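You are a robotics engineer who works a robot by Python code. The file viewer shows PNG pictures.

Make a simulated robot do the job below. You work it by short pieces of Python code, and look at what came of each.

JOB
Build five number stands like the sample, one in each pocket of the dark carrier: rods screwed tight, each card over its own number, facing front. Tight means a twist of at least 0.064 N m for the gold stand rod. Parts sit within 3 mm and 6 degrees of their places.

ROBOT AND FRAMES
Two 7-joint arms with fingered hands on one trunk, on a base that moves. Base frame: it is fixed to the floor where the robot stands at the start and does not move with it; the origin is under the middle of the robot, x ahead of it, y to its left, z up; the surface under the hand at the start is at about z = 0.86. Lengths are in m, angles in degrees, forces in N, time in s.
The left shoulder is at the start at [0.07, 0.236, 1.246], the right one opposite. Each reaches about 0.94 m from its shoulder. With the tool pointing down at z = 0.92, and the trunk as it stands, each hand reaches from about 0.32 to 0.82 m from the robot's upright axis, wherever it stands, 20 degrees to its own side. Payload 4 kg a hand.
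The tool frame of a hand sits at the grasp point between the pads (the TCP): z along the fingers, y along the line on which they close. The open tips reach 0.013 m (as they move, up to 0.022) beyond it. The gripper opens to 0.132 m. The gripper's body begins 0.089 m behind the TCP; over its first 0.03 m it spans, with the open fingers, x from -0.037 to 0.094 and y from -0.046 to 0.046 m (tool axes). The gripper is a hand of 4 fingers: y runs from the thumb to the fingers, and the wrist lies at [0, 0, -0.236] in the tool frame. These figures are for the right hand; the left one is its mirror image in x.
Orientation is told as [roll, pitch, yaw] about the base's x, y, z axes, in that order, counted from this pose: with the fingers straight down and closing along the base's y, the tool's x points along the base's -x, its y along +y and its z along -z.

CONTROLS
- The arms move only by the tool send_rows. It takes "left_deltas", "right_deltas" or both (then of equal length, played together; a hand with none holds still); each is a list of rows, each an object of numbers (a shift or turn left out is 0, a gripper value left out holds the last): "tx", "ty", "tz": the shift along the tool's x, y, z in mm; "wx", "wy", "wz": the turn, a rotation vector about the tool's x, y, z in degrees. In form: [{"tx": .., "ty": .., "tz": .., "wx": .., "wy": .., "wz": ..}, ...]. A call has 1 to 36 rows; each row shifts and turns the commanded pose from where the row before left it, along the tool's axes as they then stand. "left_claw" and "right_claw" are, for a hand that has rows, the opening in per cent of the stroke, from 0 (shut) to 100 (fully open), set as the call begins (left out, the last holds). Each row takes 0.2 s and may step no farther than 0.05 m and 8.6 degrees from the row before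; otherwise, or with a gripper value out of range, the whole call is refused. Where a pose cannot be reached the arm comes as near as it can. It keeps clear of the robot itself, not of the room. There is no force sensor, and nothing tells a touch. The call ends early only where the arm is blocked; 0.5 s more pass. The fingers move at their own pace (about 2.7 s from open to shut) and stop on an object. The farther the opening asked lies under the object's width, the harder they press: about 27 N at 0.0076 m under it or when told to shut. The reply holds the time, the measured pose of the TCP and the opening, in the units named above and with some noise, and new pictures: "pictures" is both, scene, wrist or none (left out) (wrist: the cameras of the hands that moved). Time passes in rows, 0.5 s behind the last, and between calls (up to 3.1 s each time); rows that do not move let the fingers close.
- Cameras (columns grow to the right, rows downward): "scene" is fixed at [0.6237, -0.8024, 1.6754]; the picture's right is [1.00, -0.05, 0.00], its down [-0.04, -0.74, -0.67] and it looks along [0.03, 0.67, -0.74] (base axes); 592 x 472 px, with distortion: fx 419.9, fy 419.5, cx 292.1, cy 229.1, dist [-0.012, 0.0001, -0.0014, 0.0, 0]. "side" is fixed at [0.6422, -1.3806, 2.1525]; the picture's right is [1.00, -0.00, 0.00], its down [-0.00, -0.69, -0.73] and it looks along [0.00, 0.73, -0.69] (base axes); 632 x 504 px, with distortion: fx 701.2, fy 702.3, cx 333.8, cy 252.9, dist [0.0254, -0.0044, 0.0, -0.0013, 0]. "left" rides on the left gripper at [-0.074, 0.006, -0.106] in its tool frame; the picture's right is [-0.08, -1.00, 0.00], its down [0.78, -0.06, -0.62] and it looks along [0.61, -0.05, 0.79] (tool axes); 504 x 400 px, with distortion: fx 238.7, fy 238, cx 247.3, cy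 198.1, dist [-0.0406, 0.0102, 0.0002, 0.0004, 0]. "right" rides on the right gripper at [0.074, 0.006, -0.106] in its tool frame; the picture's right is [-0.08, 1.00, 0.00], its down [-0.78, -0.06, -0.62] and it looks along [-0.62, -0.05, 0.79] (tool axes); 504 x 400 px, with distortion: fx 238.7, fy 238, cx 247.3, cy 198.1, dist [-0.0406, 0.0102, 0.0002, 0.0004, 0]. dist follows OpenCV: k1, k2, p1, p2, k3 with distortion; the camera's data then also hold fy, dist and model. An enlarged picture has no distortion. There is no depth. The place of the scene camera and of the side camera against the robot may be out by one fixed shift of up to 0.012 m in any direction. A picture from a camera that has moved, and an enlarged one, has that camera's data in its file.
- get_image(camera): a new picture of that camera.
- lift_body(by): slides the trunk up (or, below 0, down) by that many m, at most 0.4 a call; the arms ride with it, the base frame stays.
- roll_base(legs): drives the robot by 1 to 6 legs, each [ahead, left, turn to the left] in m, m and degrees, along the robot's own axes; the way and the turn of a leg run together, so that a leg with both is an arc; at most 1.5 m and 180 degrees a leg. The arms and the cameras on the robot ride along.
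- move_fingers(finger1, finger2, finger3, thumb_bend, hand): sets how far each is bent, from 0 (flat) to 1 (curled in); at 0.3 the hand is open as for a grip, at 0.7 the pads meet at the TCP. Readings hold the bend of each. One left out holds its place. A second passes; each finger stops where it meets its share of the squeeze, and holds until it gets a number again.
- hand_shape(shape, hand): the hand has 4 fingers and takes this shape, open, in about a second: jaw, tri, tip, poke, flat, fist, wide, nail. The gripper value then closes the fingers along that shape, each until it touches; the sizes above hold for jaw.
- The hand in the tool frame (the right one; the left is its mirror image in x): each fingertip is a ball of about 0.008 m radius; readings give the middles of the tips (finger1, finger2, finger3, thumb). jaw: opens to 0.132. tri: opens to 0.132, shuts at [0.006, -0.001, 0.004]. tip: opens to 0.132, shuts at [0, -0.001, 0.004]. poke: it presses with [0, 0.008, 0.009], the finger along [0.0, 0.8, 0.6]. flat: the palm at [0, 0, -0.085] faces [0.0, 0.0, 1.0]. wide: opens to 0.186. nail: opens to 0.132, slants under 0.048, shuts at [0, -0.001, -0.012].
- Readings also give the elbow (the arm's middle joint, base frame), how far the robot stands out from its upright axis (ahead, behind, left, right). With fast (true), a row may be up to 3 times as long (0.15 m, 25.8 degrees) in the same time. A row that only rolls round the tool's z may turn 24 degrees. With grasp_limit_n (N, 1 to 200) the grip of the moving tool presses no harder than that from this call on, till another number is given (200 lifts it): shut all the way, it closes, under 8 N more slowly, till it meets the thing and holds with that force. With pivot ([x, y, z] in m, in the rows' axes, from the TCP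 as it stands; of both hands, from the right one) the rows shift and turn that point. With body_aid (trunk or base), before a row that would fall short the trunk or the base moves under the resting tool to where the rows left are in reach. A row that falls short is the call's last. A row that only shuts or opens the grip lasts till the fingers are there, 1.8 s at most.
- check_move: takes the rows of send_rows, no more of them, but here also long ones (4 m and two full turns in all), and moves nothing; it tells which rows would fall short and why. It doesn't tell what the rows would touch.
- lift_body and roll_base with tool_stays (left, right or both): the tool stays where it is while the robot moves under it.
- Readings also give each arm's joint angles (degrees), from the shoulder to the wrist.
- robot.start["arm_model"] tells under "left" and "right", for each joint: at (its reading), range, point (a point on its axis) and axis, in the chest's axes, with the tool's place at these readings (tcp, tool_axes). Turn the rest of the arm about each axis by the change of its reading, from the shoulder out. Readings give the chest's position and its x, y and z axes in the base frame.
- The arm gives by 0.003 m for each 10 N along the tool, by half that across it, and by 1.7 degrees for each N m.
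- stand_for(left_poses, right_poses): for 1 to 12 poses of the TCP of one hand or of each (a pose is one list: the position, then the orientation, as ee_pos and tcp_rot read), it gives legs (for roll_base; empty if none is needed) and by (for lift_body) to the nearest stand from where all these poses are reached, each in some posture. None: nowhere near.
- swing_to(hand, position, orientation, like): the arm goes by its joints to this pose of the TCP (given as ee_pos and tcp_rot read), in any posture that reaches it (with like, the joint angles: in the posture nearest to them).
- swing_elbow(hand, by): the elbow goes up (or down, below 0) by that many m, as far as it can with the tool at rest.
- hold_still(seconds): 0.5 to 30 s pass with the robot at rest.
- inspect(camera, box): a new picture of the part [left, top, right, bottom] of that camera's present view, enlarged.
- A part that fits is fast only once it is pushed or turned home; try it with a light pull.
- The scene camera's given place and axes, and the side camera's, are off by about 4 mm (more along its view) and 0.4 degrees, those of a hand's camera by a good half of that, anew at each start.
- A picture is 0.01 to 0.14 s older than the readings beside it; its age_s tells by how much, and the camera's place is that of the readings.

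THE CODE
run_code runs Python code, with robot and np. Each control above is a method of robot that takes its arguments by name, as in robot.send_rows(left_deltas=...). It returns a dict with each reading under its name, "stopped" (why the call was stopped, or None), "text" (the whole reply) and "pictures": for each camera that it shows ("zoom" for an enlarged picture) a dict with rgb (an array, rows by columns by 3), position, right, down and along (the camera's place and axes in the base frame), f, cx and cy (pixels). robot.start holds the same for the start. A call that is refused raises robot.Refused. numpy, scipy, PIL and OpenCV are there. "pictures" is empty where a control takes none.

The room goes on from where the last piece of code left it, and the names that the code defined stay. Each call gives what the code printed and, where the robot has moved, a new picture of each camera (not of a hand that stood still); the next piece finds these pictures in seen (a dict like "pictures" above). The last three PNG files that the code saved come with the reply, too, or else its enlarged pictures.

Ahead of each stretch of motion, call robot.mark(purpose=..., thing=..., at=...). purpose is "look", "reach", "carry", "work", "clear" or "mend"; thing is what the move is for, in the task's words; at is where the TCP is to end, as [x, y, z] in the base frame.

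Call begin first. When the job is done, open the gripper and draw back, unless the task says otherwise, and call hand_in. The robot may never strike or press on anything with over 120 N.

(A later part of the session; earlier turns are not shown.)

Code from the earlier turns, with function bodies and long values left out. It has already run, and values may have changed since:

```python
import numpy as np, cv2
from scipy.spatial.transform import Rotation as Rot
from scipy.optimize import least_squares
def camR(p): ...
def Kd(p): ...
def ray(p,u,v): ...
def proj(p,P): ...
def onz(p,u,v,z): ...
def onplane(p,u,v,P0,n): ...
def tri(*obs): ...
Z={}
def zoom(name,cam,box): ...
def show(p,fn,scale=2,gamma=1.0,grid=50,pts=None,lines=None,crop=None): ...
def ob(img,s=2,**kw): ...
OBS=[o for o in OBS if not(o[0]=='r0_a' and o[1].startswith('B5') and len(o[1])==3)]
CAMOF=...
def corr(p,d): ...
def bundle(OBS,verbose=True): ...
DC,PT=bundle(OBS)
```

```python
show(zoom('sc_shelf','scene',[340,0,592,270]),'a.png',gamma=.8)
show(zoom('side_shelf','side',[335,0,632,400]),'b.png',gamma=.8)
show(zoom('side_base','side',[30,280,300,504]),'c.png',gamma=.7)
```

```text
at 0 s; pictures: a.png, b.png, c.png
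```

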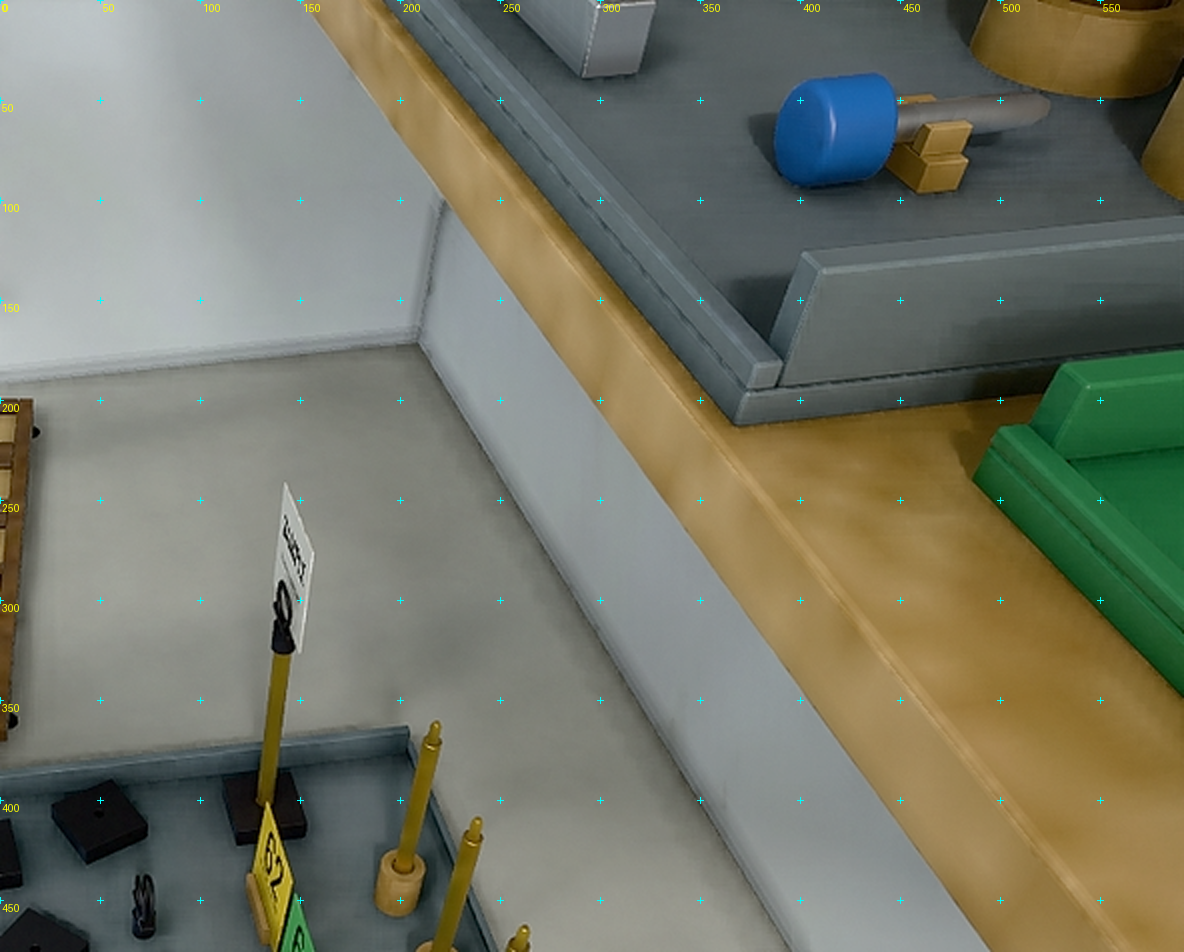

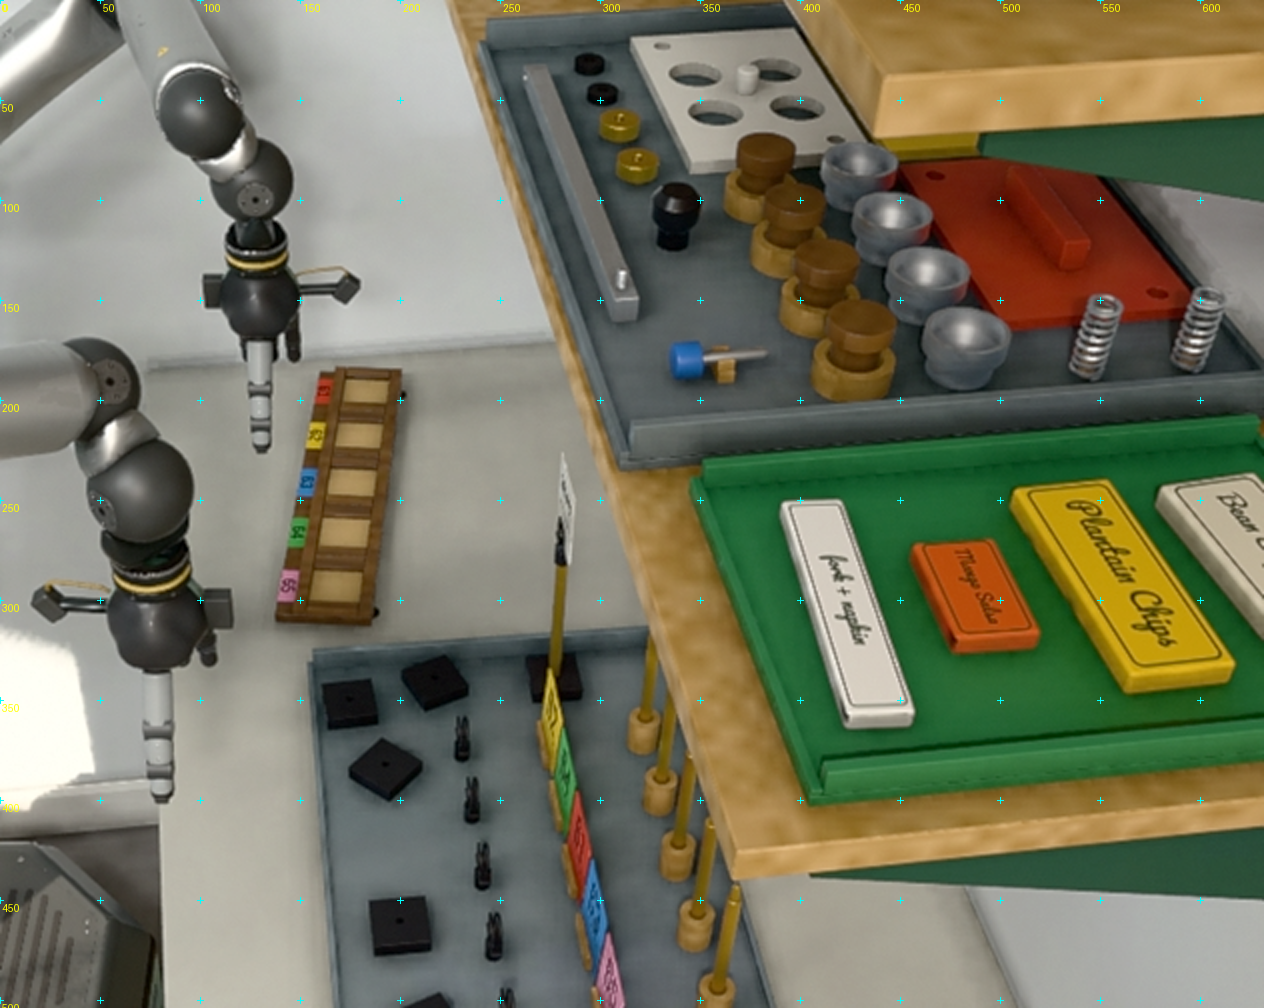

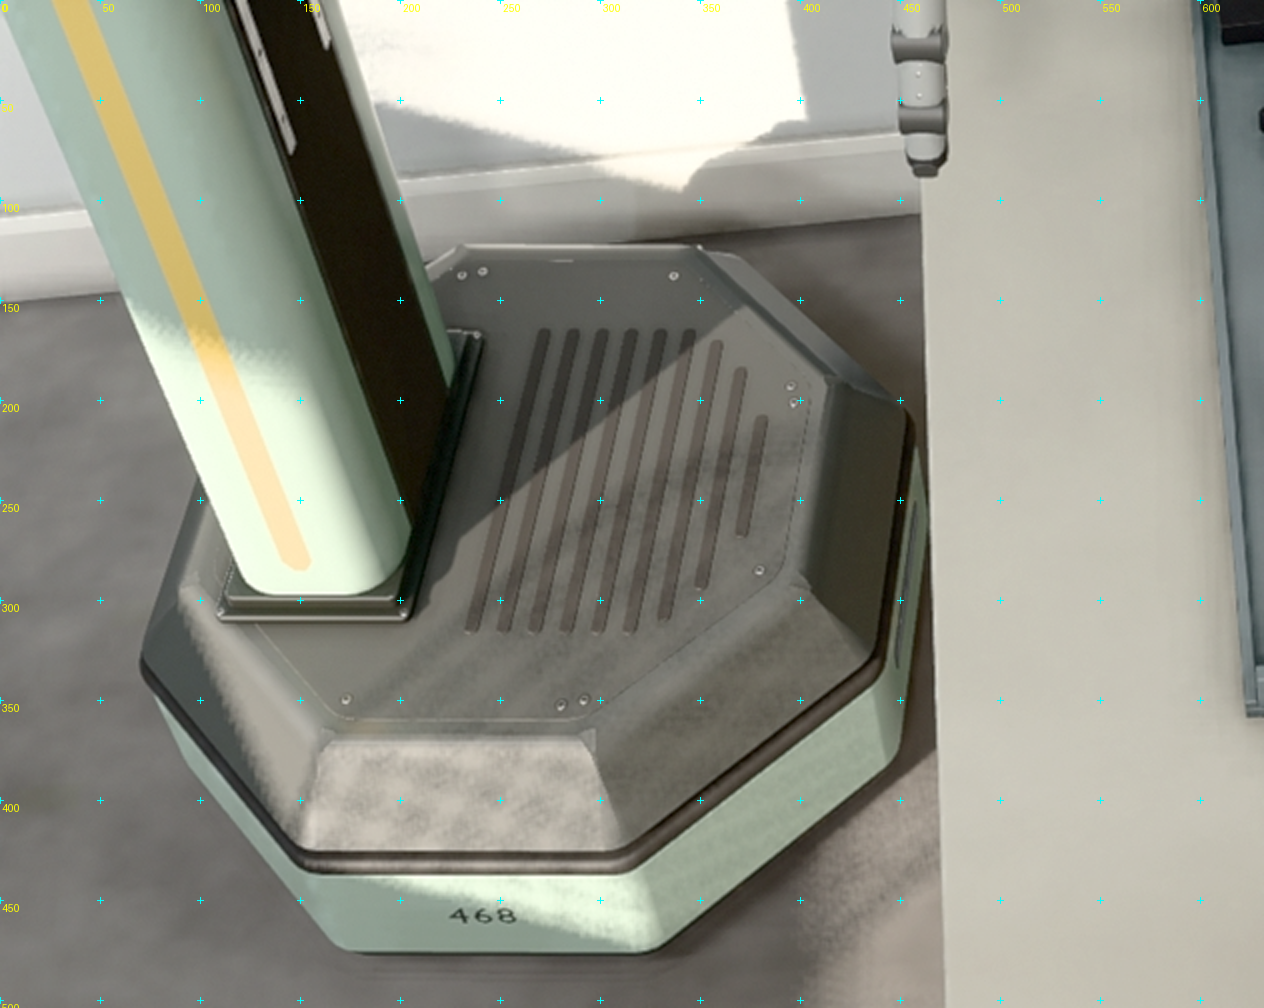

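```python
def C(name):
    cam='scene' if name.startswith('sc') else 'side' if name.startswith('side') else None
    return corr(Z[name],DC[cam]) if cam else Z[name]
def h(u,v,s=2): return ((u+.5)/s-.5,(v+.5)/s-.5)
def T(*a): return tri(*[(C(n),*h(u,v)) for n,u,v in a])
print('tray corner on shelf',T(('sc_shelf',735,426),('side_shelf',620,470)))
print('green corner',T(('sc_shelf',973,480),('side_shelf',690,489)))
print('bar',T(('sc_shelf',582,78),('side_shelf',616,321)))
print('pin',T(('sc_shelf',1050,106),('side_shelf',767,353)))
print('sample top',T(('sc_shelf',286,483),('side_shelf',563,453)),T(('sc_shelf',314,553),('side_shelf',574,495)))
Xs=T(('sc_shelf',735,426),('side_shelf',620,470))[0]
for u,v in[(735,850),(455,0)]: print('shelf top edge',onz(C('side_shelf'),*h(u,v),Xs[2]))
for u,v in[(1120,950),(390,20)]: print('shelf top edge sc',onz(C('sc_shelf'),*h(u,v),Xs[2]))
P=onz(C('side_shelf'),*h(735,850),Xs[2]); print('shelf under',onplane(C('side_shelf'),*h(733,878),P,[0,1,0]))
print('table corner',onz(C('sc_shelf'),*h(418,344),.86),onz(C('sc_shelf'),*h(785,950),.86))
print('table edge',onz(C('side_base'),*h(922,220),.86),onz(C('side_base'),*h(945,1000),.86), onz(C('side_shelf'),*h(150,370),.86))
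print('wall foot',onz(C('side_base'),*h(0,302),0),onz(C('side_base'),*h(918,214),0))
print(robot.stand_for(right_poses=[[.885,-.489,1.03,0,0,0],[.55,.41,1.03,0,0,0]]))
```

```text
tray corner on shelf (array([ 0.748 , -0.5713,  1.5242]), [0.9, 0.9])
green corner (array([ 0.7866, -0.5885,  1.5233]), [1.4, 1.4])
bar (array([ 0.7578, -0.4229,  1.5282]), [0.9, 0.9])
pin (array([ 0.8433, -0.4816,  1.5437]), [1.0, 1.0])
sample top (array([ 0.7665, -0.0538,  1.1399]), [0.6, 0.6]) (array([ 0.7712, -0.1331,  1.1505]), [2.7, 2.7])
shelf top edge [ 0.7779 -0.8535  1.5242]
shelf top edge [0.6618 0.067  1.5242]
shelf top edge sc [ 0.7574 -0.6954  1.5242]
shelf top edge sc [ 0.7188 -0.3729  1.5242]
shelf under [ 0.7794 -0.8535  1.5038]
table corner [1.0142 0.567  0.86  ] [ 1.1147 -0.2248  0.86  ]
table edge [ 0.3832 -0.2745  0.86  ] [ 0.4401 -0.7165  0.86  ] [0.2902 0.4839 0.86  ]
wall foot [-0.5722  0.366   0.    ] [0.2137 0.4652 0.    ]
{'stopped': None, 'text': 'legs: [[0.225, -0.075, 0.0], [0.0, 0.0, 60.0]]\nby: 0.0', 'legs': [[0.225, -0.075, 0.0], [0.0, 0.0, 60.0]], 'by': 0.0, 'pictures': {}}
at 0 s; pictures: scene, side
```

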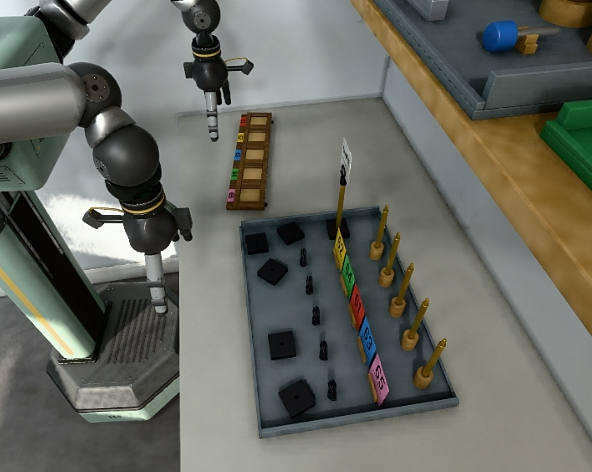

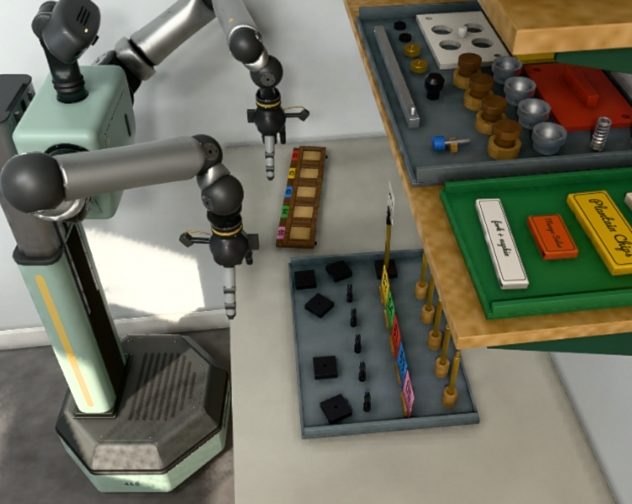

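```python
import time
AM=robot.start['arm_model']
R0=np.diag([-1.,1,-1])
def Rrpy(r): return Rot.from_euler('xyz',r,degrees=True).as_matrix()@R0
def rpyR(R): return Rot.from_matrix(R@R0.T).as_euler('xyz',degrees=True)
def rod_(a,t):
    K=np.array([[0,-a[2],a[1]],[a[2],0,-a[0]],[-a[1],a[0],0]]); return np.eye(3)+np.sin(t)*K+(1-np.cos(t))*K@K
ARM={}
for s in AM:
    m=AM[s]; ax=np.array(m['axis']); ax/=np.linalg.norm(ax,axis=1)[:,None]
    U,_,Vt=np.linalg.svd(np.array(m['tool_axes']).T)
    ARM[s]=dict(at=np.array(m['at']),rg=np.array(m['range']),pt=np.array(m['point']),ax=ax,tcp=np.array(m['tcp']),R=U@Vt)
def fk(s,q):
    m=ARM[s]; R=np.eye(3); t=np.zeros(3); P=[];A=[]
    for i in range(7):
        P.append(R@m['pt'][i]+t); A.append(R@m['ax'][i])
        Ri=rod_(m['ax'][i],np.radians(q[i]-m['at'][i])); t=R@(m['pt'][i]-Ri@m['pt'][i])+t; R=R@Ri
    return R@m['tcp']+t,R@m['R'],np.array(P),np.array(A)
def ik(s,p,R,q0,it=80,center=0.0):
    m=ARM[s]; q=np.array(q0,float); lo,hi=m['rg'].T; mid=(lo+hi)/2; half=(hi-lo)/2
    for k in range(it):
        x,Rx,P,A=fk(s,q)
        e=np.r_[p-x,0.3*Rot.from_matrix(R@Rx.T).as_rotvec()]
        if np.linalg.norm(e)<1e-4 and (center==0 or k>25): break
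        J=np.r_[np.cross(A,x-P).T,0.3*A.T]
        Ji=J.T@np.linalg.inv(J@J.T+1e-4*np.eye(6)); dq=Ji@e
        if center and k<it-15: dq+=(np.eye(7)-Ji@J)@(-center*((q-mid)/half)**5)
        n=abs(dq).max(); dq*=min(1,.35/max(n,1e-9))
        q=np.clip(q+np.degrees(dq),lo+1,hi-1)
    return q,np.linalg.norm(e)
for s in ARM:
    x,R,P,A=fk(s,ARM[s]['at']); print(s,np.linalg.norm(np.diff(P,axis=0),axis=1)); 
    x,R,P,A=fk(s,[0,0,0,2,0,0,0]); print(x,P,A)
show(zoom('r0_leg','right',[0,0,260,130]),'a.png',gamma=.6)
p=robot.start['pictures']['right']
for u,v in[(145,65),(100,80),(30,110),(400,20)]: print(onz(p,u,v,0),onz(p,u,v,.05))
```

```text
left [0.0732 0.1042 0.2452 0.282  0.0785 0.055 ]
[ 0.0899  0.2357 -0.9428] [[ 0.0662  0.1635  0.0003]
 [ 0.0662  0.2367  0.0002]
 [ 0.0666  0.2366 -0.1039]
 [ 0.0987  0.2364 -0.347 ]
 [ 0.0779  0.2361 -0.6282]
 [ 0.0809  0.236  -0.7066]
 [ 0.083   0.2359 -0.7616]] [[ 0.     -1.      0.001 ]
 [ 1.     -0.      0.003 ]
 [-0.003   0.0009  1.    ]
 [ 0.0001 -1.      0.0009]
 [ 0.9993  0.0001  0.038 ]
 [ 0.0001 -1.      0.001 ]
 [-0.038   0.0009  0.9993]]
right [0.0733 0.1042 0.2451 0.282  0.0785 0.055 ]
[ 0.0898 -0.2353 -0.9423] [[ 0.0662 -0.161   0.0006]
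 [ 0.0662 -0.2343  0.0007]
 [ 0.0664 -0.2344 -0.1035]
 [ 0.0986 -0.2347 -0.3465]
 [ 0.0778 -0.235  -0.6277]
 [ 0.0808 -0.2351 -0.7062]
 [ 0.0829 -0.235  -0.7611]] [[ 0.     -1.      0.001 ]
 [-1.     -0.     -0.0031]
 [ 0.003  -0.001  -1.    ]
 [ 0.0001 -1.      0.001 ]
 [-0.9993 -0.0001 -0.0379]
 [ 0.     -1.      0.0011]
 [ 0.038  -0.0011 -0.9993]]
[ 0.4991 -0.8537  0.    ] [ 0.4932 -0.8341  0.05  ]
[ 0.5415 -1.091   0.    ] [ 0.5339 -1.0617  0.05  ]
[ 0.6447 -1.5229  0.    ] [ 0.633 -1.476  0.05 ]
[0.4132 0.2673 0.    ] [0.4109 0.2413 0.05  ]
at 0 s; pictures: a.png
```

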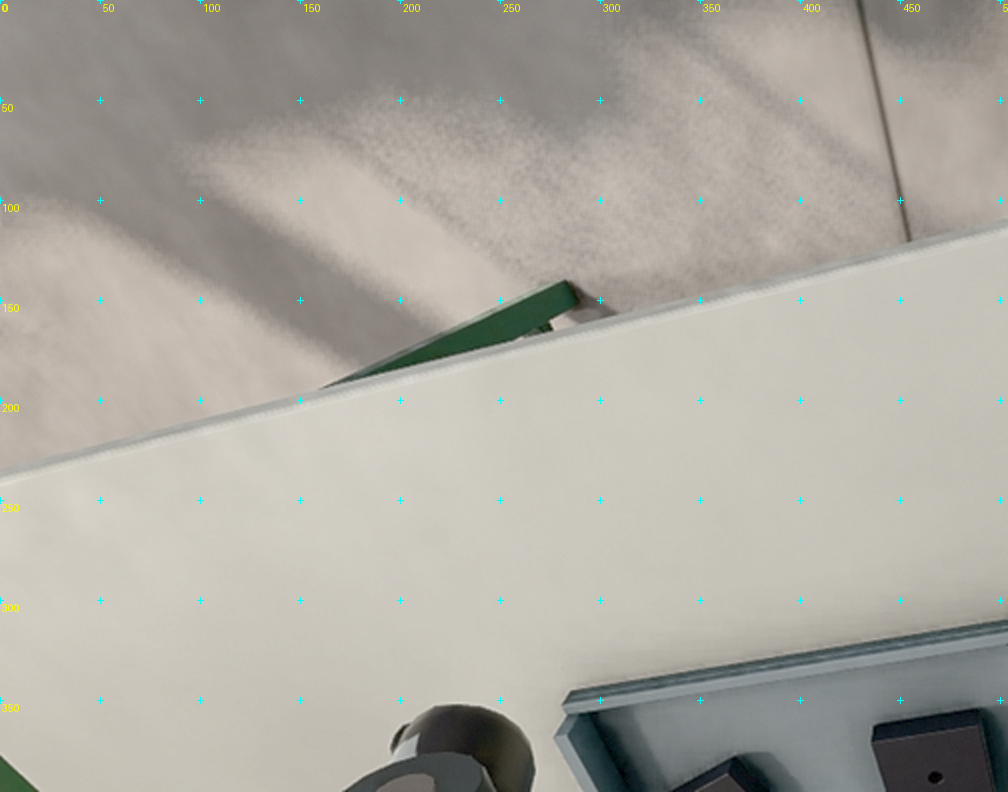

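```python
def Rz(a): a=np.radians(a); return np.array([[np.cos(a),-np.sin(a),0],[np.sin(a),np.cos(a),0],[0,0,1]])
KEY={'R5':(.885,-.489,1.0),'R5up':(.885,-.489,1.09),'R1':(.853,-.171,1.0),'B1':(.561,-.125,.88),'B3':(.598,-.215,.88),'B5':(.638,-.514,.88),
'P65':(.53,.053,.885),'P65r':(.53,.053,1.02),'P65c':(.53,.053,1.16),'P61':(.552,.41,.885),'P61c':(.552,.41,1.16),'cl1':(.665,-.18,.9),'cd1':(.763,-.18,.935),'mid':(.6,-.15,1.12)}
rng=np.random.default_rng(0)
def evalstand(s,X,Y,H,zc=1.2456,verbose=False):
    out={}; m=ARM[s]; lo,hi=m['rg'].T
    for k,P in KEY.items():
        p=Rz(-H)@(np.array(P)-[X,Y,zc]); best=None
        d=p-m['pt'][1]; az=np.degrees(np.arctan2(d[1],d[0]))
        for q0 in ([110,22,-100,100,-70,30,0],[120,60,-130,80,-30,30,0],[60,90,-60,80,-60,30,0],[0,120,-10,90,-60,30,0]):
            q0=np.array(q0,float)
            if s=='right': q0[2]*=-1
            x,Rx,_,_=fk(s,q0); yaw=np.degrees(np.arctan2(-Rx[0,1],Rx[1,1]))
            q,e=ik(s,p,Rrpy([0,0,yaw]),q0,it=45,center=.15)
            if e<1e-3:
                mg=np.minimum(q-lo,hi-q)[:6].min()
                if best is None or mg>best[0]: best=(mg,q)
        if best is None: out[k]=-1; 
        else:
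            out[k]=best[0]
            if verbose:
                _,_,Pj,_=fk(s,best[1]); W=Pj@Rz(H).T+[X,Y,zc]
                print(k,round(best[0]),best[1].round(),'elbow',W[3].round(2),'j5',W[4].round(2))
    return out
t=time.time()
for Sx,Sy,H in[(.33,-.17,-30),(.30,-.17,-30),(.28,-.17,-30),(.28,-.19,-15),(.28,-.19,0),(.30,-.17,-45),(.26,-.19,-20)]:
    c=np.array([Sx,Sy,0])-Rz(H)@[.0662,.2367,0]
    o=evalstand('left',c[0],c[1],H); print((Sx,Sy,H),c[:2].round(3),{k:int(v) for k,v in o.items()})
print(time.time()-t)
print(robot.stand_for(left_poses=[list(KEY[k])+[0,0,0] for k in ['R5','R5up','R1','B1','B5','P65','P65c','P61','P61c']])['text'])
```

```text
(0.33, -0.17, -30) [ 0.154 -0.342] {'R5': 8, 'R5up': -1, 'R1': 14, 'B1': -1, 'B3': 5, 'B5': 17, 'P65': 9, 'P65r': 3, 'P65c': -1, 'P61': 32, 'P61c': 18, 'cl1': 14, 'cd1': 21, 'mid': 3}
(0.3, -0.17, -30) [ 0.124 -0.342] {'R5': -1, 'R5up': -1, 'R1': 11, 'B1': 4, 'B3': 9, 'B5': 16, 'P65': 13, 'P65r': 7, 'P65c': -1, 'P61': 36, 'P61c': 21, 'cl1': 20, 'cd1': 19, 'mid': 9}
(0.28, -0.17, -30) [ 0.104 -0.342] {'R5': -1, 'R5up': -1, 'R1': 9, 'B1': 7, 'B3': 13, 'B5': 16, 'P65': 16, 'P65r': 10, 'P65c': 1, 'P61': 39, 'P61c': 23, 'cl1': 24, 'cd1': 18, 'mid': 12}
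(0.28, -0.19, -15) [ 0.155 -0.402] {'R5': -1, 'R5up': -1, 'R1': 5, 'B1': 7, 'B3': 13, 'B5': 17, 'P65': 18, 'P65r': 15, 'P65c': 4, 'P61': 36, 'P61c': 24, 'cl1': 15, 'cd1': 8, 'mid': 13}
(0.28, -0.19, 0) [ 0.214 -0.427] {'R5': -1, 'R5up': -1, 'R1': 9, 'B1': 7, 'B3': 13, 'B5': 17, 'P65': 18, 'P65r': 14, 'P65c': 8, 'P61': 6, 'P61c': 16, 'cl1': 11, 'cd1': 12, 'mid': 11}
(0.3, -0.17, -45) [ 0.086 -0.291] {'R5': -1, 'R5up': -1, 'R1': 20, 'B1': 4, 'B3': 10, 'B5': 14, 'P65': 9, 'P65r': -1, 'P65c': -1, 'P61': 21, 'P61c': 16, 'cl1': 20, 'cd1': 28, 'mid': 9}
(0.26, -0.19, -20) [ 0.117 -0.39 ] {'R5': -1, 'R5up': -1, 'R1': 3, 'B1': 11, 'B3': 16, 'B5': 17, 'P65': 21, 'P65r': 16, 'P65c': 3, 'P61': 36, 'P61c': 26, 'cl1': 18, 'cd1': 10, 'mid': 13}
7.368551015853882
legs: [[0.225, -0.375, 0.0], [0.0, 0.0, -15.0]]
by: 0.1
at 0 s; pictures: scene, side
```

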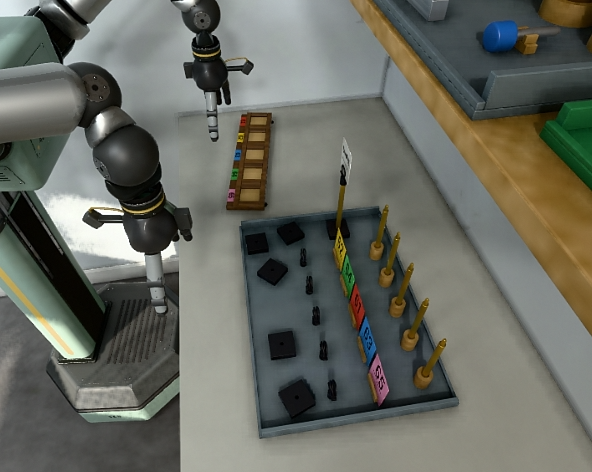

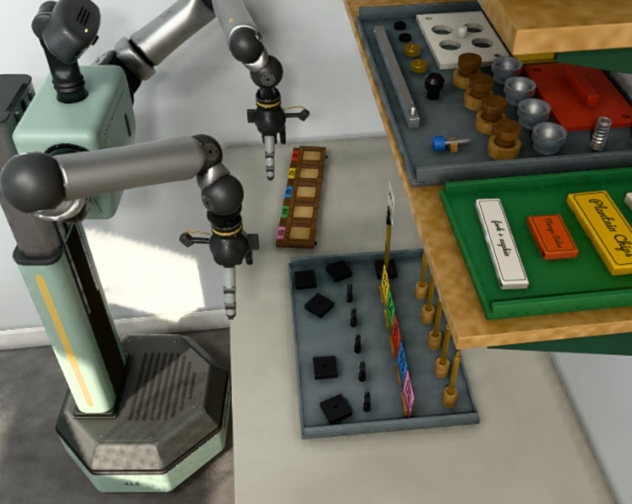

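```python
for Sx,Sy,H,zc in[(.31,-.17,-25,1.30),(.31,-.17,-25,1.34),(.33,-.17,-25,1.30),(.29,-.18,-25,1.32)]:
    c=np.array([Sx,Sy,0])-Rz(H)@[.0662,.2367,0]
    print((Sx,Sy,H,zc),c[:2].round(3)); o=evalstand('left',c[0],c[1],H,zc,verbose=(zc==1.30 and Sx==.31)); print({k:int(v) for k,v in o.items()})
r=robot.get_image(camera='left'); print(r.keys(), r['text'])
A=[]
for i in range(6):
    r=robot.get_image(camera='left'); p=r['pictures']['left']; A.append(np.r_[p['position'],p['along']])
print(np.array(A))
print(robot.check_move(left_deltas=[dict(tx=-100,ty=100,tz=100)]))
```

```text
(0.31, -0.17, -25, 1.3) [ 0.15  -0.357]
R1 10 [-52. 137.  21.  85. -51.  31.  26.] elbow [ 0.61 -0.06  1.44] j5 [ 0.82 -0.19  1.3 ]
B1 8 [ 11.  89. -36. 136. -73. -19.  34.] elbow [0.48 0.13 1.28] j5 [ 0.58 -0.12  1.19]
B3 12 [  88.   69. -112.  130.  -72.  -15.   19.] elbow [0.58 0.05 1.28] j5 [ 0.62 -0.21  1.19]
B5 18 [  93.   16. -115.   92.  -66.    2.   37.] elbow [ 0.65 -0.25  1.31] j5 [ 0.63 -0.51  1.19]
P65 17 [  67.  119. -101.  127.  -59.   -9.  -34.] elbow [0.32 0.18 1.35] j5 [0.54 0.06 1.2 ]
P65r 8 [ 51. 132. -69. 136. -65.  11. -28.] elbow [0.28 0.15 1.44] j5 [0.52 0.04 1.33]
P65c 2 [ 45. 145. -44. 133. -74.  35.   2.] elbow [0.24 0.1  1.51] j5 [0.51 0.02 1.46]
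P61 39 [  33.  103. -108.   54.  -23.   45.  -31.] elbow [0.42 0.16 1.34] j5 [0.55 0.35 1.18]
P61c 23 [ 11. 124. -77.  50. -59.  64. -55.] elbow [0.42 0.12 1.47] j5 [0.58 0.35 1.43]
cl1 16 [-50. 126.  15. 122. -45.   0.  43.] elbow [0.59 0.01 1.41] j5 [ 0.66 -0.18  1.21]
cd1 15 [-51. 131.  18. 104. -46.  15.  35.] elbow [ 0.6  -0.02  1.43] j5 [ 0.74 -0.19  1.25]
mid 4 [  7. 128.   1. 140. -64.  30.  45.] elbow [0.43 0.08 1.52] j5 [ 0.56 -0.16  1.42]
{'R5': -1, 'R5up': -1, 'R1': 9, 'B1': 8, 'B3': 11, 'B5': 17, 'P65': 16, 'P65r': 8, 'P65c': 2, 'P61': 39, 'P61c': 23, 'cl1': 16, 'cd1': 15, 'mid': 4}
(0.31, -0.17, -25, 1.34) [ 0.15  -0.357]
{'R5': -1, 'R5up': -1, 'R1': 9, 'B1': 13, 'B3': 16, 'B5': 18, 'P65': 20, 'P65r': 9, 'P65c': 7, 'P61': 33, 'P61c': 25, 'cl1': 14, 'cd1': 12, 'mid': 3}
(0.33, -0.17, -25, 1.3) [ 0.17  -0.357]
{'R5': 12, 'R5up': 3, 'R1': 11, 'B1': 4, 'B3': 10, 'B5': 17, 'P65': 14, 'P65r': 5, 'P65c': 1, 'P61': 35, 'P61c': 21, 'cl1': 17, 'cd1': 17, 'mid': -1}
(0.29, -0.18, -25, 1.32) [ 0.13  -0.367]
{'R5': -1, 'R5up': -1, 'R1': 8, 'B1': 14, 'B3': 14, 'B5': 17, 'P65': 22, 'P65r': 13, 'P65c': 6, 'P61': 39, 'P61c': 27, 'cl1': 12, 'cd1': 10, 'mid': 7}
dict_keys(['stopped', 'text', 'taken', 'pictures']) taken
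[[ 0.5527  0.0831  1.22   -0.6166 -0.0463 -0.7859]
 [ 0.5527  0.0831  1.22   -0.6166 -0.0463 -0.7859]
 [ 0.5527  0.0831  1.22   -0.6166 -0.0463 -0.7859]
 [ 0.5527  0.0831  1.22   -0.6166 -0.0463 -0.7859]
 [ 0.5527  0.0831  1.22   -0.6166 -0.0463 -0.7859]
 [ 0.5527  0.0831  1.22   -0.6166 -0.0463 -0.7859]]
{'stopped': None, 'text': 'every row is in reach\nleft fingertips at the last pose, as now bent (base frame): [[0.6, 0.253, 1.009], [0.577, 0.253, 1.009], [0.554, 0.253, 1.009], [0.577, 0.103, 1.01]]', 'every row is in reach': '', 'left fingertips at the last pose, as now bent (base frame)': [[0.6, 0.253, 1.009], [0.577, 0.253, 1.009], [0.554, 0.253, 1.009], [0.577, 0.103, 1.01]], 'pictures': {}}
at 0 s; pictures: scene, side
```

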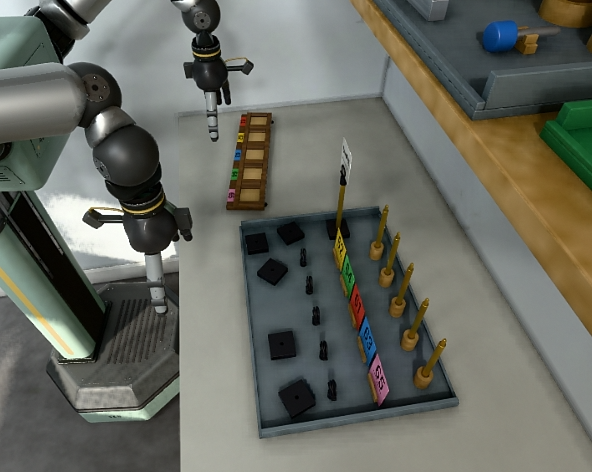

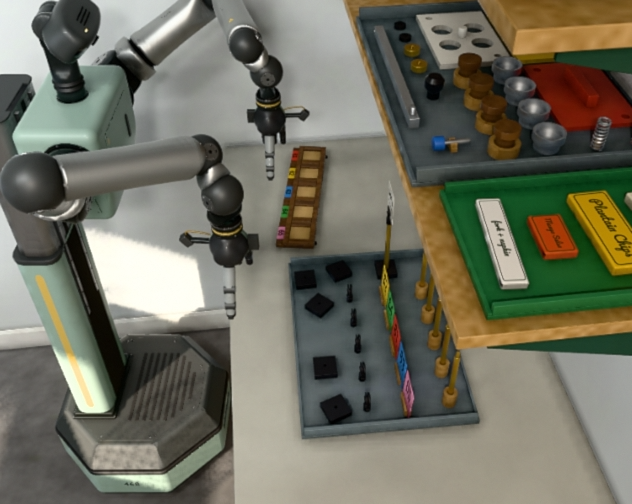

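```python
show(zoom('r0_green','right',[0,130,200,400]),'a.png',gamma=.7,scale=1.5)
p=robot.start['pictures']['right']
for u,v in[(0,193),(65,262),(25,355),(0,358),(30,365)]: print((u,v),onz(p,u,v,.86).round(3),onz(p,u,v,1.0).round(3))
show(zoom('r0_clip','right',[235,195,315,258]),'b.png',gamma=.55)
show(zoom('sc_clip','scene',[275,290,373,368]),'c.png',gamma=.5)
```

```text
(0, 193) [ 0.591 -0.881  0.86 ] [ 0.501 -0.687  1.   ]
(65, 262) [ 0.812 -0.871  0.86 ] [ 0.638 -0.681  1.   ]
(25, 355) [ 1.431 -1.424  0.86 ] [ 1.02  -1.022  1.   ]
(0, 358) [ 1.461 -1.565  0.86 ] [ 1.039 -1.109  1.   ]
(30, 365) [ 1.555 -1.487  0.86 ] [ 1.097 -1.061  1.   ]
at 0 s; pictures: a.png, b.png, c.png
```

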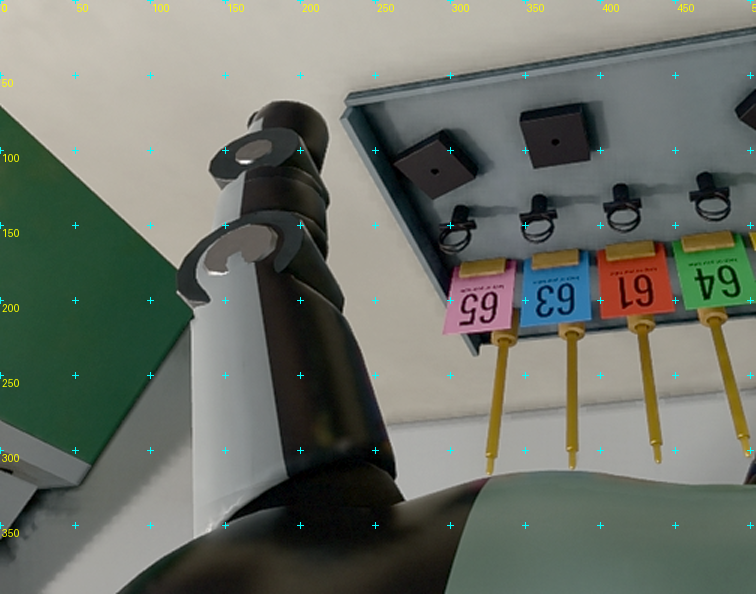

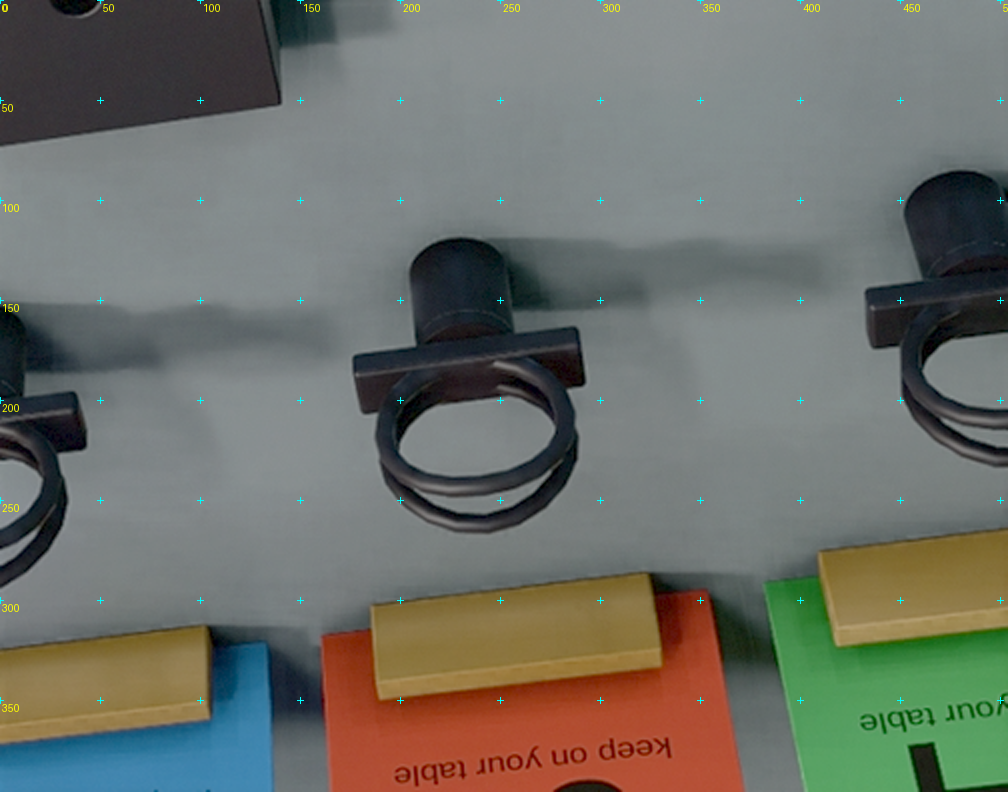

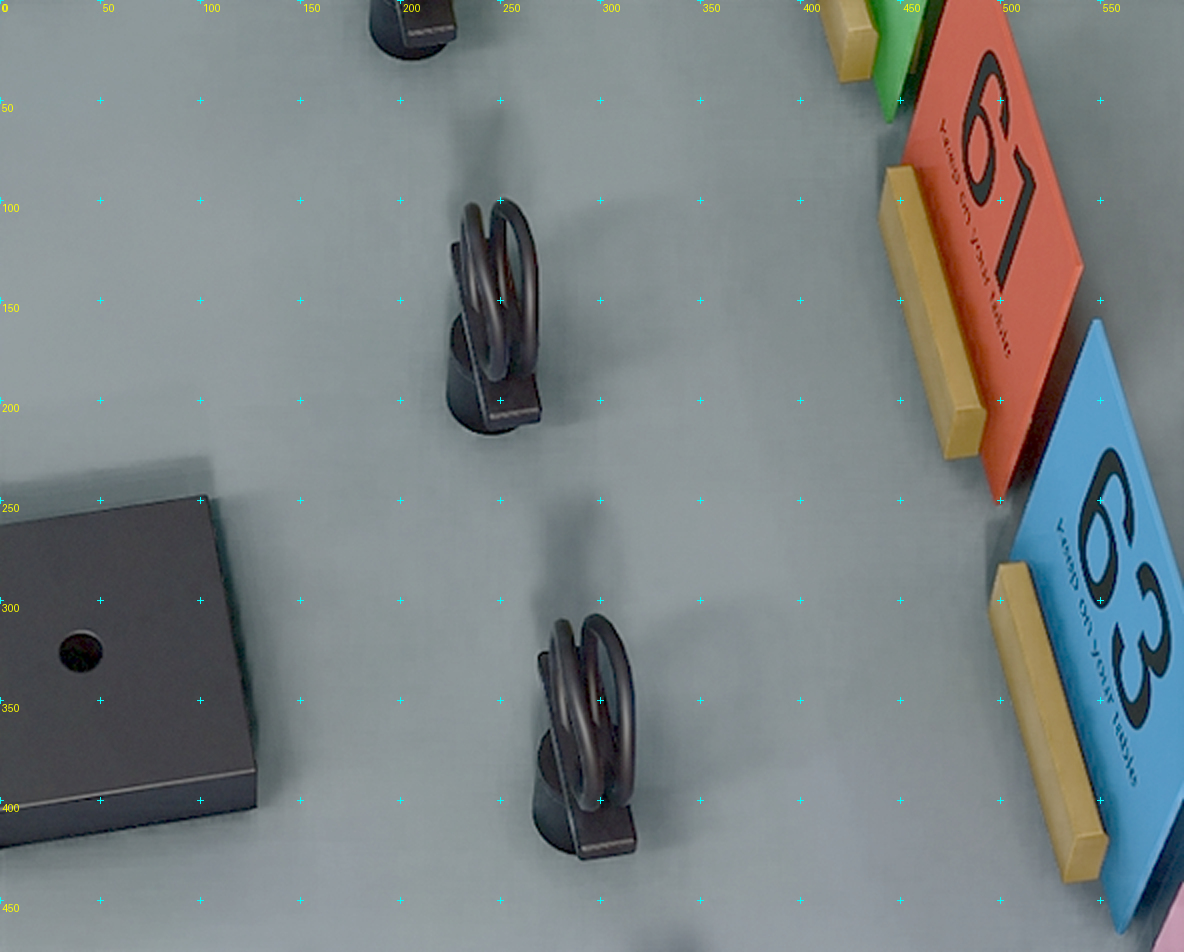

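```python
show(zoom('l0_p65','left',[225,0,330,83]),'a.png',gamma=.7)
show(zoom('sc_p65','scene',[200,150,298,228]),'b.png',gamma=.7)
show(zoom('side_p65','side',[250,185,355,268]),'c.png',gamma=.7)
```

```text
at 0 s; pictures: a.png, b.png, c.png
```

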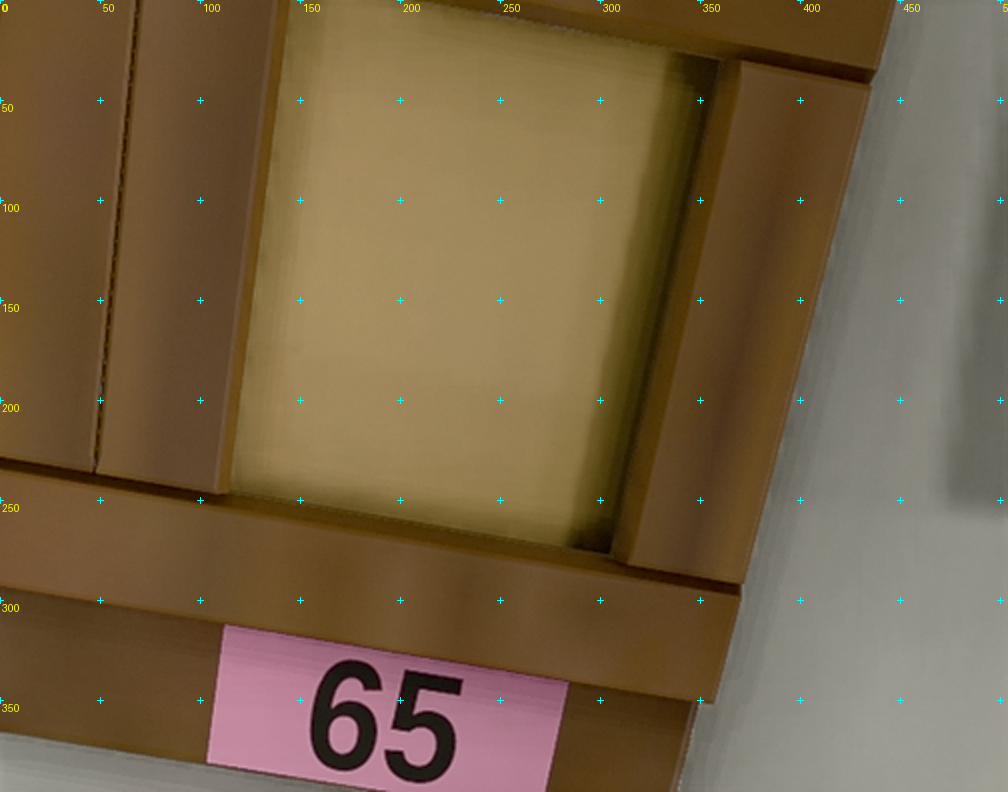

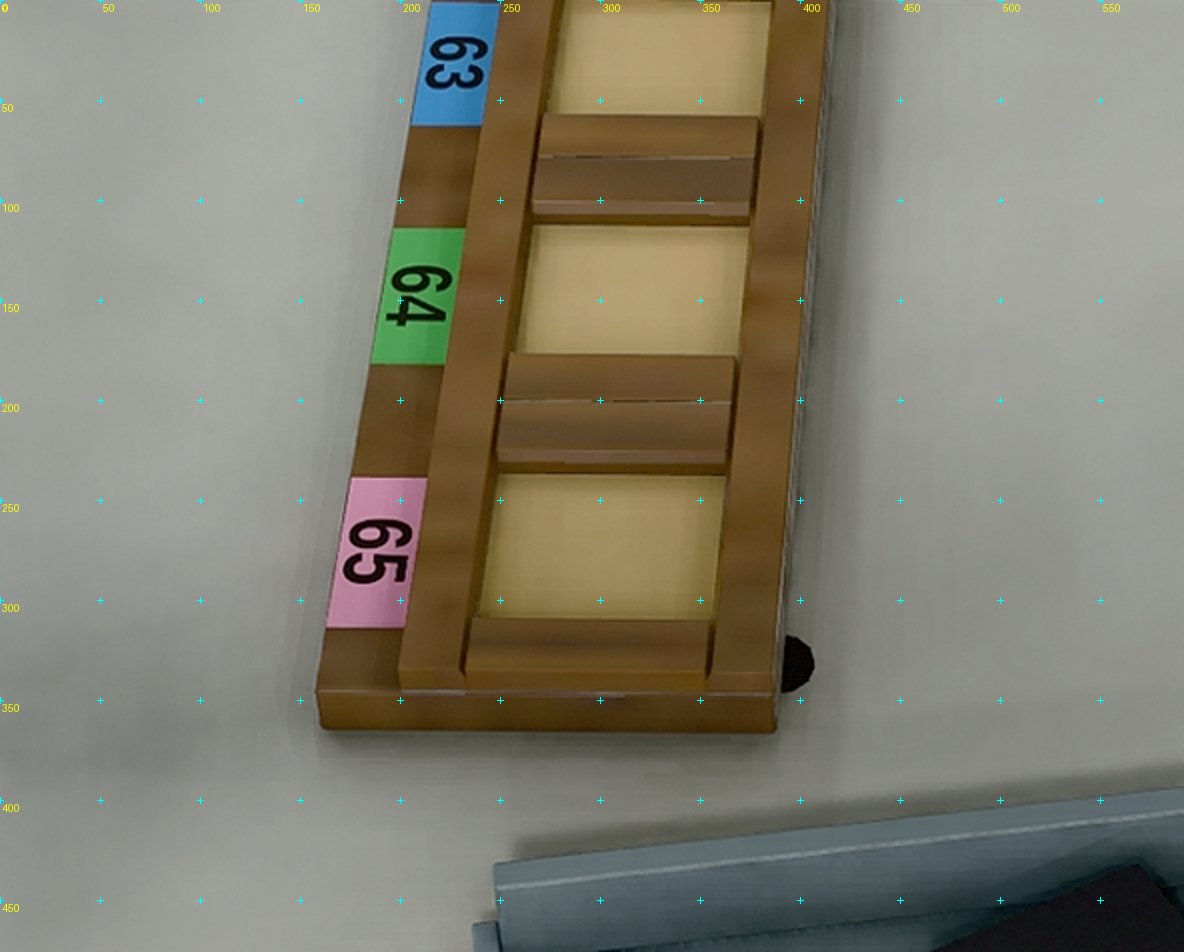

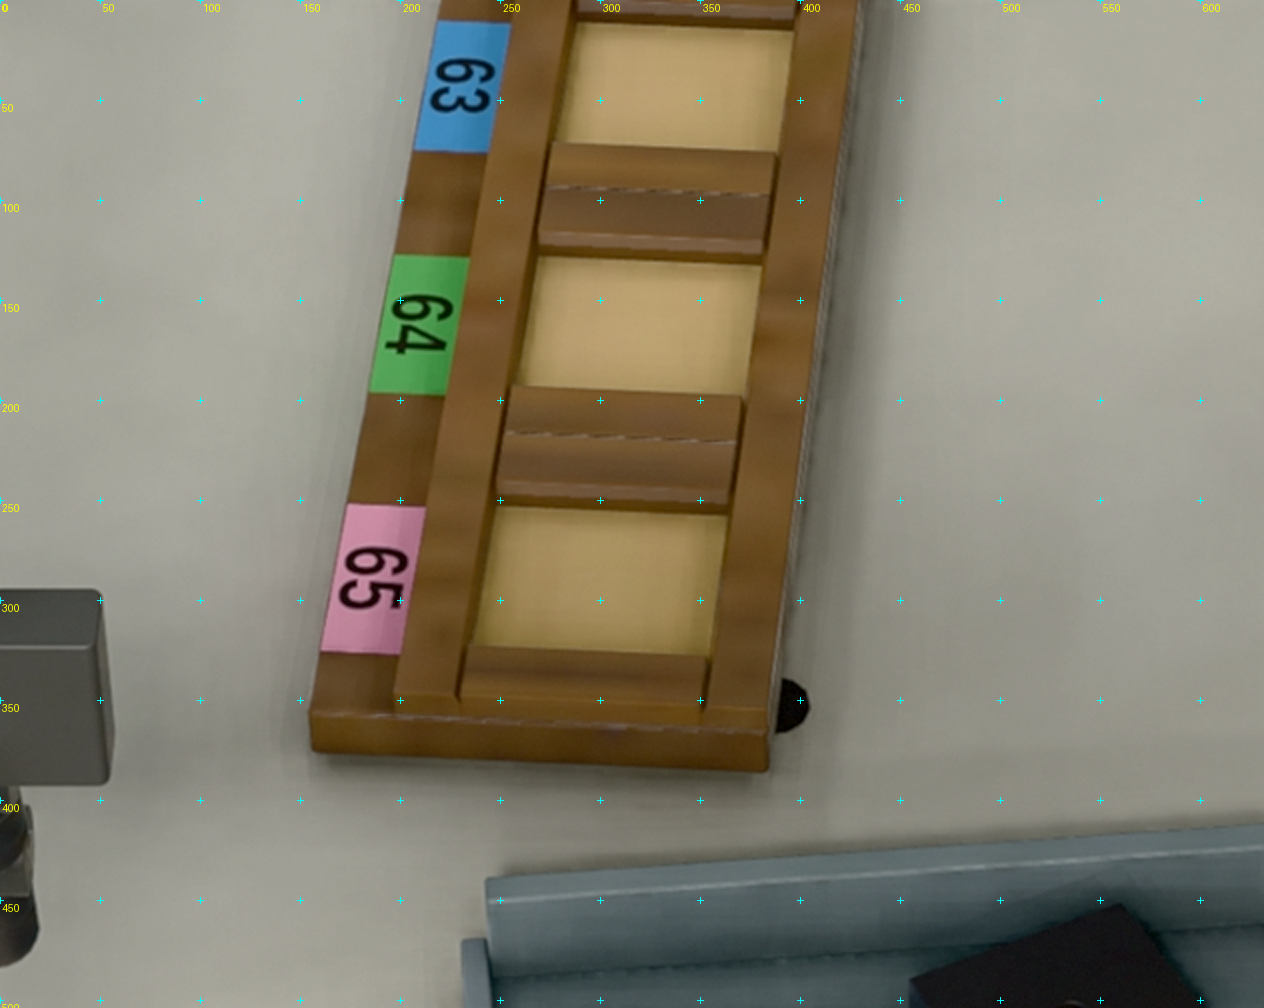

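```python
CAMOF.update(l0_p65='l0',sc_p65='scene',side_p65='side',r0_clip='r0',sc_clip='scene')
ob('l0_p65',e65a=(741,60),e65b=(627,563),f65b=(217,492),rl=(714,703),rr=(869,84))
ob('sc_p65',e65a=(709,620),e65b=(472,618),f65b=(498,449),rl=(399,669))
ob('side_p65',e65a=(706,656),e65b=(469,644),f65b=(498,479),rl=(394,693))
DC,PT=bundle(OBS)
for k in['e65a','e65b','f65b','rl','L65n','L65f','L63f']: print(k,PT[k])
def C(name):
    cam='scene' if name.startswith('sc') else 'side' if name.startswith('side') else name.split('_')[0]
    return corr(Z[name],DC[cam]) if cam in DC else Z[name]
zt=PT['e65b'][2]; zf=PT['L65n'][2]
print('floor edge',[onz(C('sc_p65'),*h(*q),zf) for q in[(497,473),(726,474),(480,615)]])
print('floor edge l0',[onz(C('l0_p65'),*h(*q),zf) for q in[(721,58),(611,553),(231,493)]])
print('top',[onz(C('sc_p65'),*h(*q),zt) for q in[(498,449),(728,450),(709,620),(472,618),(462,669),(714,672)]])
print('carrier bottom',onplane(C('sc_p65'),*h(321,729),onz(C('sc_p65'),*h(316,690),zf),[.058,1,0]))
for nm in['sc_car','side_car']:
    pts={'sc_car':[((604,65),(741,66)),((592,170),(731,171)),((571,312),(718,314)),((548,468),(702,470)),((524,638),(686,641)),((498,828),(668,831))],
         'side_car':[((625,52),(773,58)),((606,170),(758,178)),((580,327),(737,336)),((552,493),(714,502)),((521,671),(689,680)),((489,862),(663,871))]}[nm]
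    for a,b in pts:
        A_,B_=onz(C(nm),*h(*a),zt),onz(C(nm),*h(*b),zt); print(nm,(A_+B_)/2,np.linalg.norm(A_-B_))
# base thickness
for nm,t_,b_,key in[('sc_clip',(255,770),(257,807),'B4c')]:
    P=onz(C(nm),*h(*t_),.8845); print(P,onplane(C(nm),*h(*b_),P,[0,1,0]))
print('hole',onz(C('sc_clip'),*h(59,652),.8845),onz(C('sc_clip'),*h(103,652),.8845))
for b in'12345':
    im={'1':'sc_far','2':'sc_far','3':'sc_far','4':'sc_near','5':'sc_near'}[b]
    for im in(im,'side_bases'):
        Q=np.array([onz(C(im),*[o[2:] for o in OBS if o[0]==im and o[1]=='B'+b+c][0],.8845) for c in'abcd'])
        E=np.roll(Q,-1,0)-Q; ang=np.degrees(np.arctan2(E[:,1],E[:,0]))+[0,90,180,-90]; ang=(ang+180)%360-180
        print('B'+b,im,Q.mean(0),np.linalg.norm(E,axis=1),ang.mean().round(1))
```

```text
rms 0.46138431436838406 max 2.3466770207927823
l0 [ 0.039  -0.1473  0.3389] [0.0863 0.0309 0.1996]
r0 [ 0.2647  0.1978 -0.6588] [ 0.0191  0.0525 -0.0134]
scene [-6.4136 -1.5812  6.7633] [-0.0231  0.1946  0.0145]
side [-9.8853 -0.285   7.2202] [-0.1224 -0.0365 -0.0095]
e65a [0.5661 0.0222 0.8811]
e65b [0.5127 0.0257 0.8814]
f65b [0.5165 0.0822 0.8813]
rl [0.4967 0.0101 0.8812]
L65n [0.4788 0.0309 0.8752]
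L65f [0.4818 0.081  0.8752]
L63f [0.4935 0.2604 0.8754]
floor edge [array([0.516 , 0.0803, 0.8752]), array([0.5695, 0.077 , 0.8752]), array([0.5135, 0.0328, 0.8752])]
floor edge l0 [array([0.5663, 0.0237, 0.8752]), array([0.513 , 0.0271, 0.8752]), array([0.5158, 0.0802, 0.8752])]
top [array([0.5168, 0.0817, 0.8814]), array([0.5704, 0.0784, 0.8814]), array([0.566 , 0.0219, 0.8814]), array([0.5126, 0.0255, 0.8814]), array([0.5108, 0.0092, 0.8814]), array([0.5672, 0.0052, 0.8814])]
carrier bottom [0.4771 0.0107 0.8627]
sc_car [0.5674 0.4543 0.8814] 0.0541735051311314
sc_car [0.5632 0.3827 0.8814] 0.05312717673880023
sc_car [0.5572 0.2929 0.8814] 0.05379341211969888
sc_car [0.5509 0.2031 0.8814] 0.05379582668434223
sc_car [0.5451 0.1138 0.8814] 0.053960058314146055
sc_car [0.5393 0.0237 0.8814] 0.05378705743488334
side_car [0.5679 0.4557 0.8814] 0.05332217732099525
side_car [0.5635 0.3835 0.8814] 0.05357625393022512
side_car [0.5576 0.2931 0.8814] 0.05370139506734813
side_car [0.5515 0.2036 0.8814] 0.05367091396055215
side_car [0.5452 0.1135 0.8814] 0.053845197889165586
side_car [0.5392 0.0232 0.8814] 0.0538869720359324
[ 0.6423 -0.4266  0.8845] [ 0.6427 -0.4266  0.8704]
hole [ 0.6103 -0.4036  0.8845] [ 0.6178 -0.404   0.8845]
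B1 sc_far [ 0.5611 -0.1261  0.8845] [0.0509 0.0506 0.0512 0.0503] 9.0
B1 side_bases [ 0.5611 -0.1257  0.8845] [0.0507 0.0504 0.0509 0.0474] 8.1
B2 sc_far [ 0.6473 -0.0956  0.8845] [0.052  0.0499 0.0521 0.05  ] 28.2
B2 side_bases [ 0.6473 -0.0956  0.8845] [0.0507 0.0495 0.0506 0.0495] 27.1
B3 sc_far [ 0.5986 -0.2153  0.8845] [0.0514 0.0519 0.0513 0.0512] -38.4
B3 side_bases [ 0.5988 -0.2145  0.8845] [0.0497 0.0499 0.0497 0.0504] -38.2
B4 sc_near [ 0.6139 -0.4038  0.8845] [0.0512 0.0506 0.0511 0.0512] 6.0
B4 side_bases [ 0.6139 -0.4042  0.8845] [0.0514 0.0511 0.051  0.0504] 5.9
B5 sc_near [ 0.6382 -0.5145  0.8845] [0.051  0.0512 0.051  0.0509] 26.6
B5 side_bases [ 0.6382 -0.5144  0.8845] [0.0512 0.0495 0.0517 0.0502] 27.4
at 0 s; pictures: none, as the robot has not moved
```

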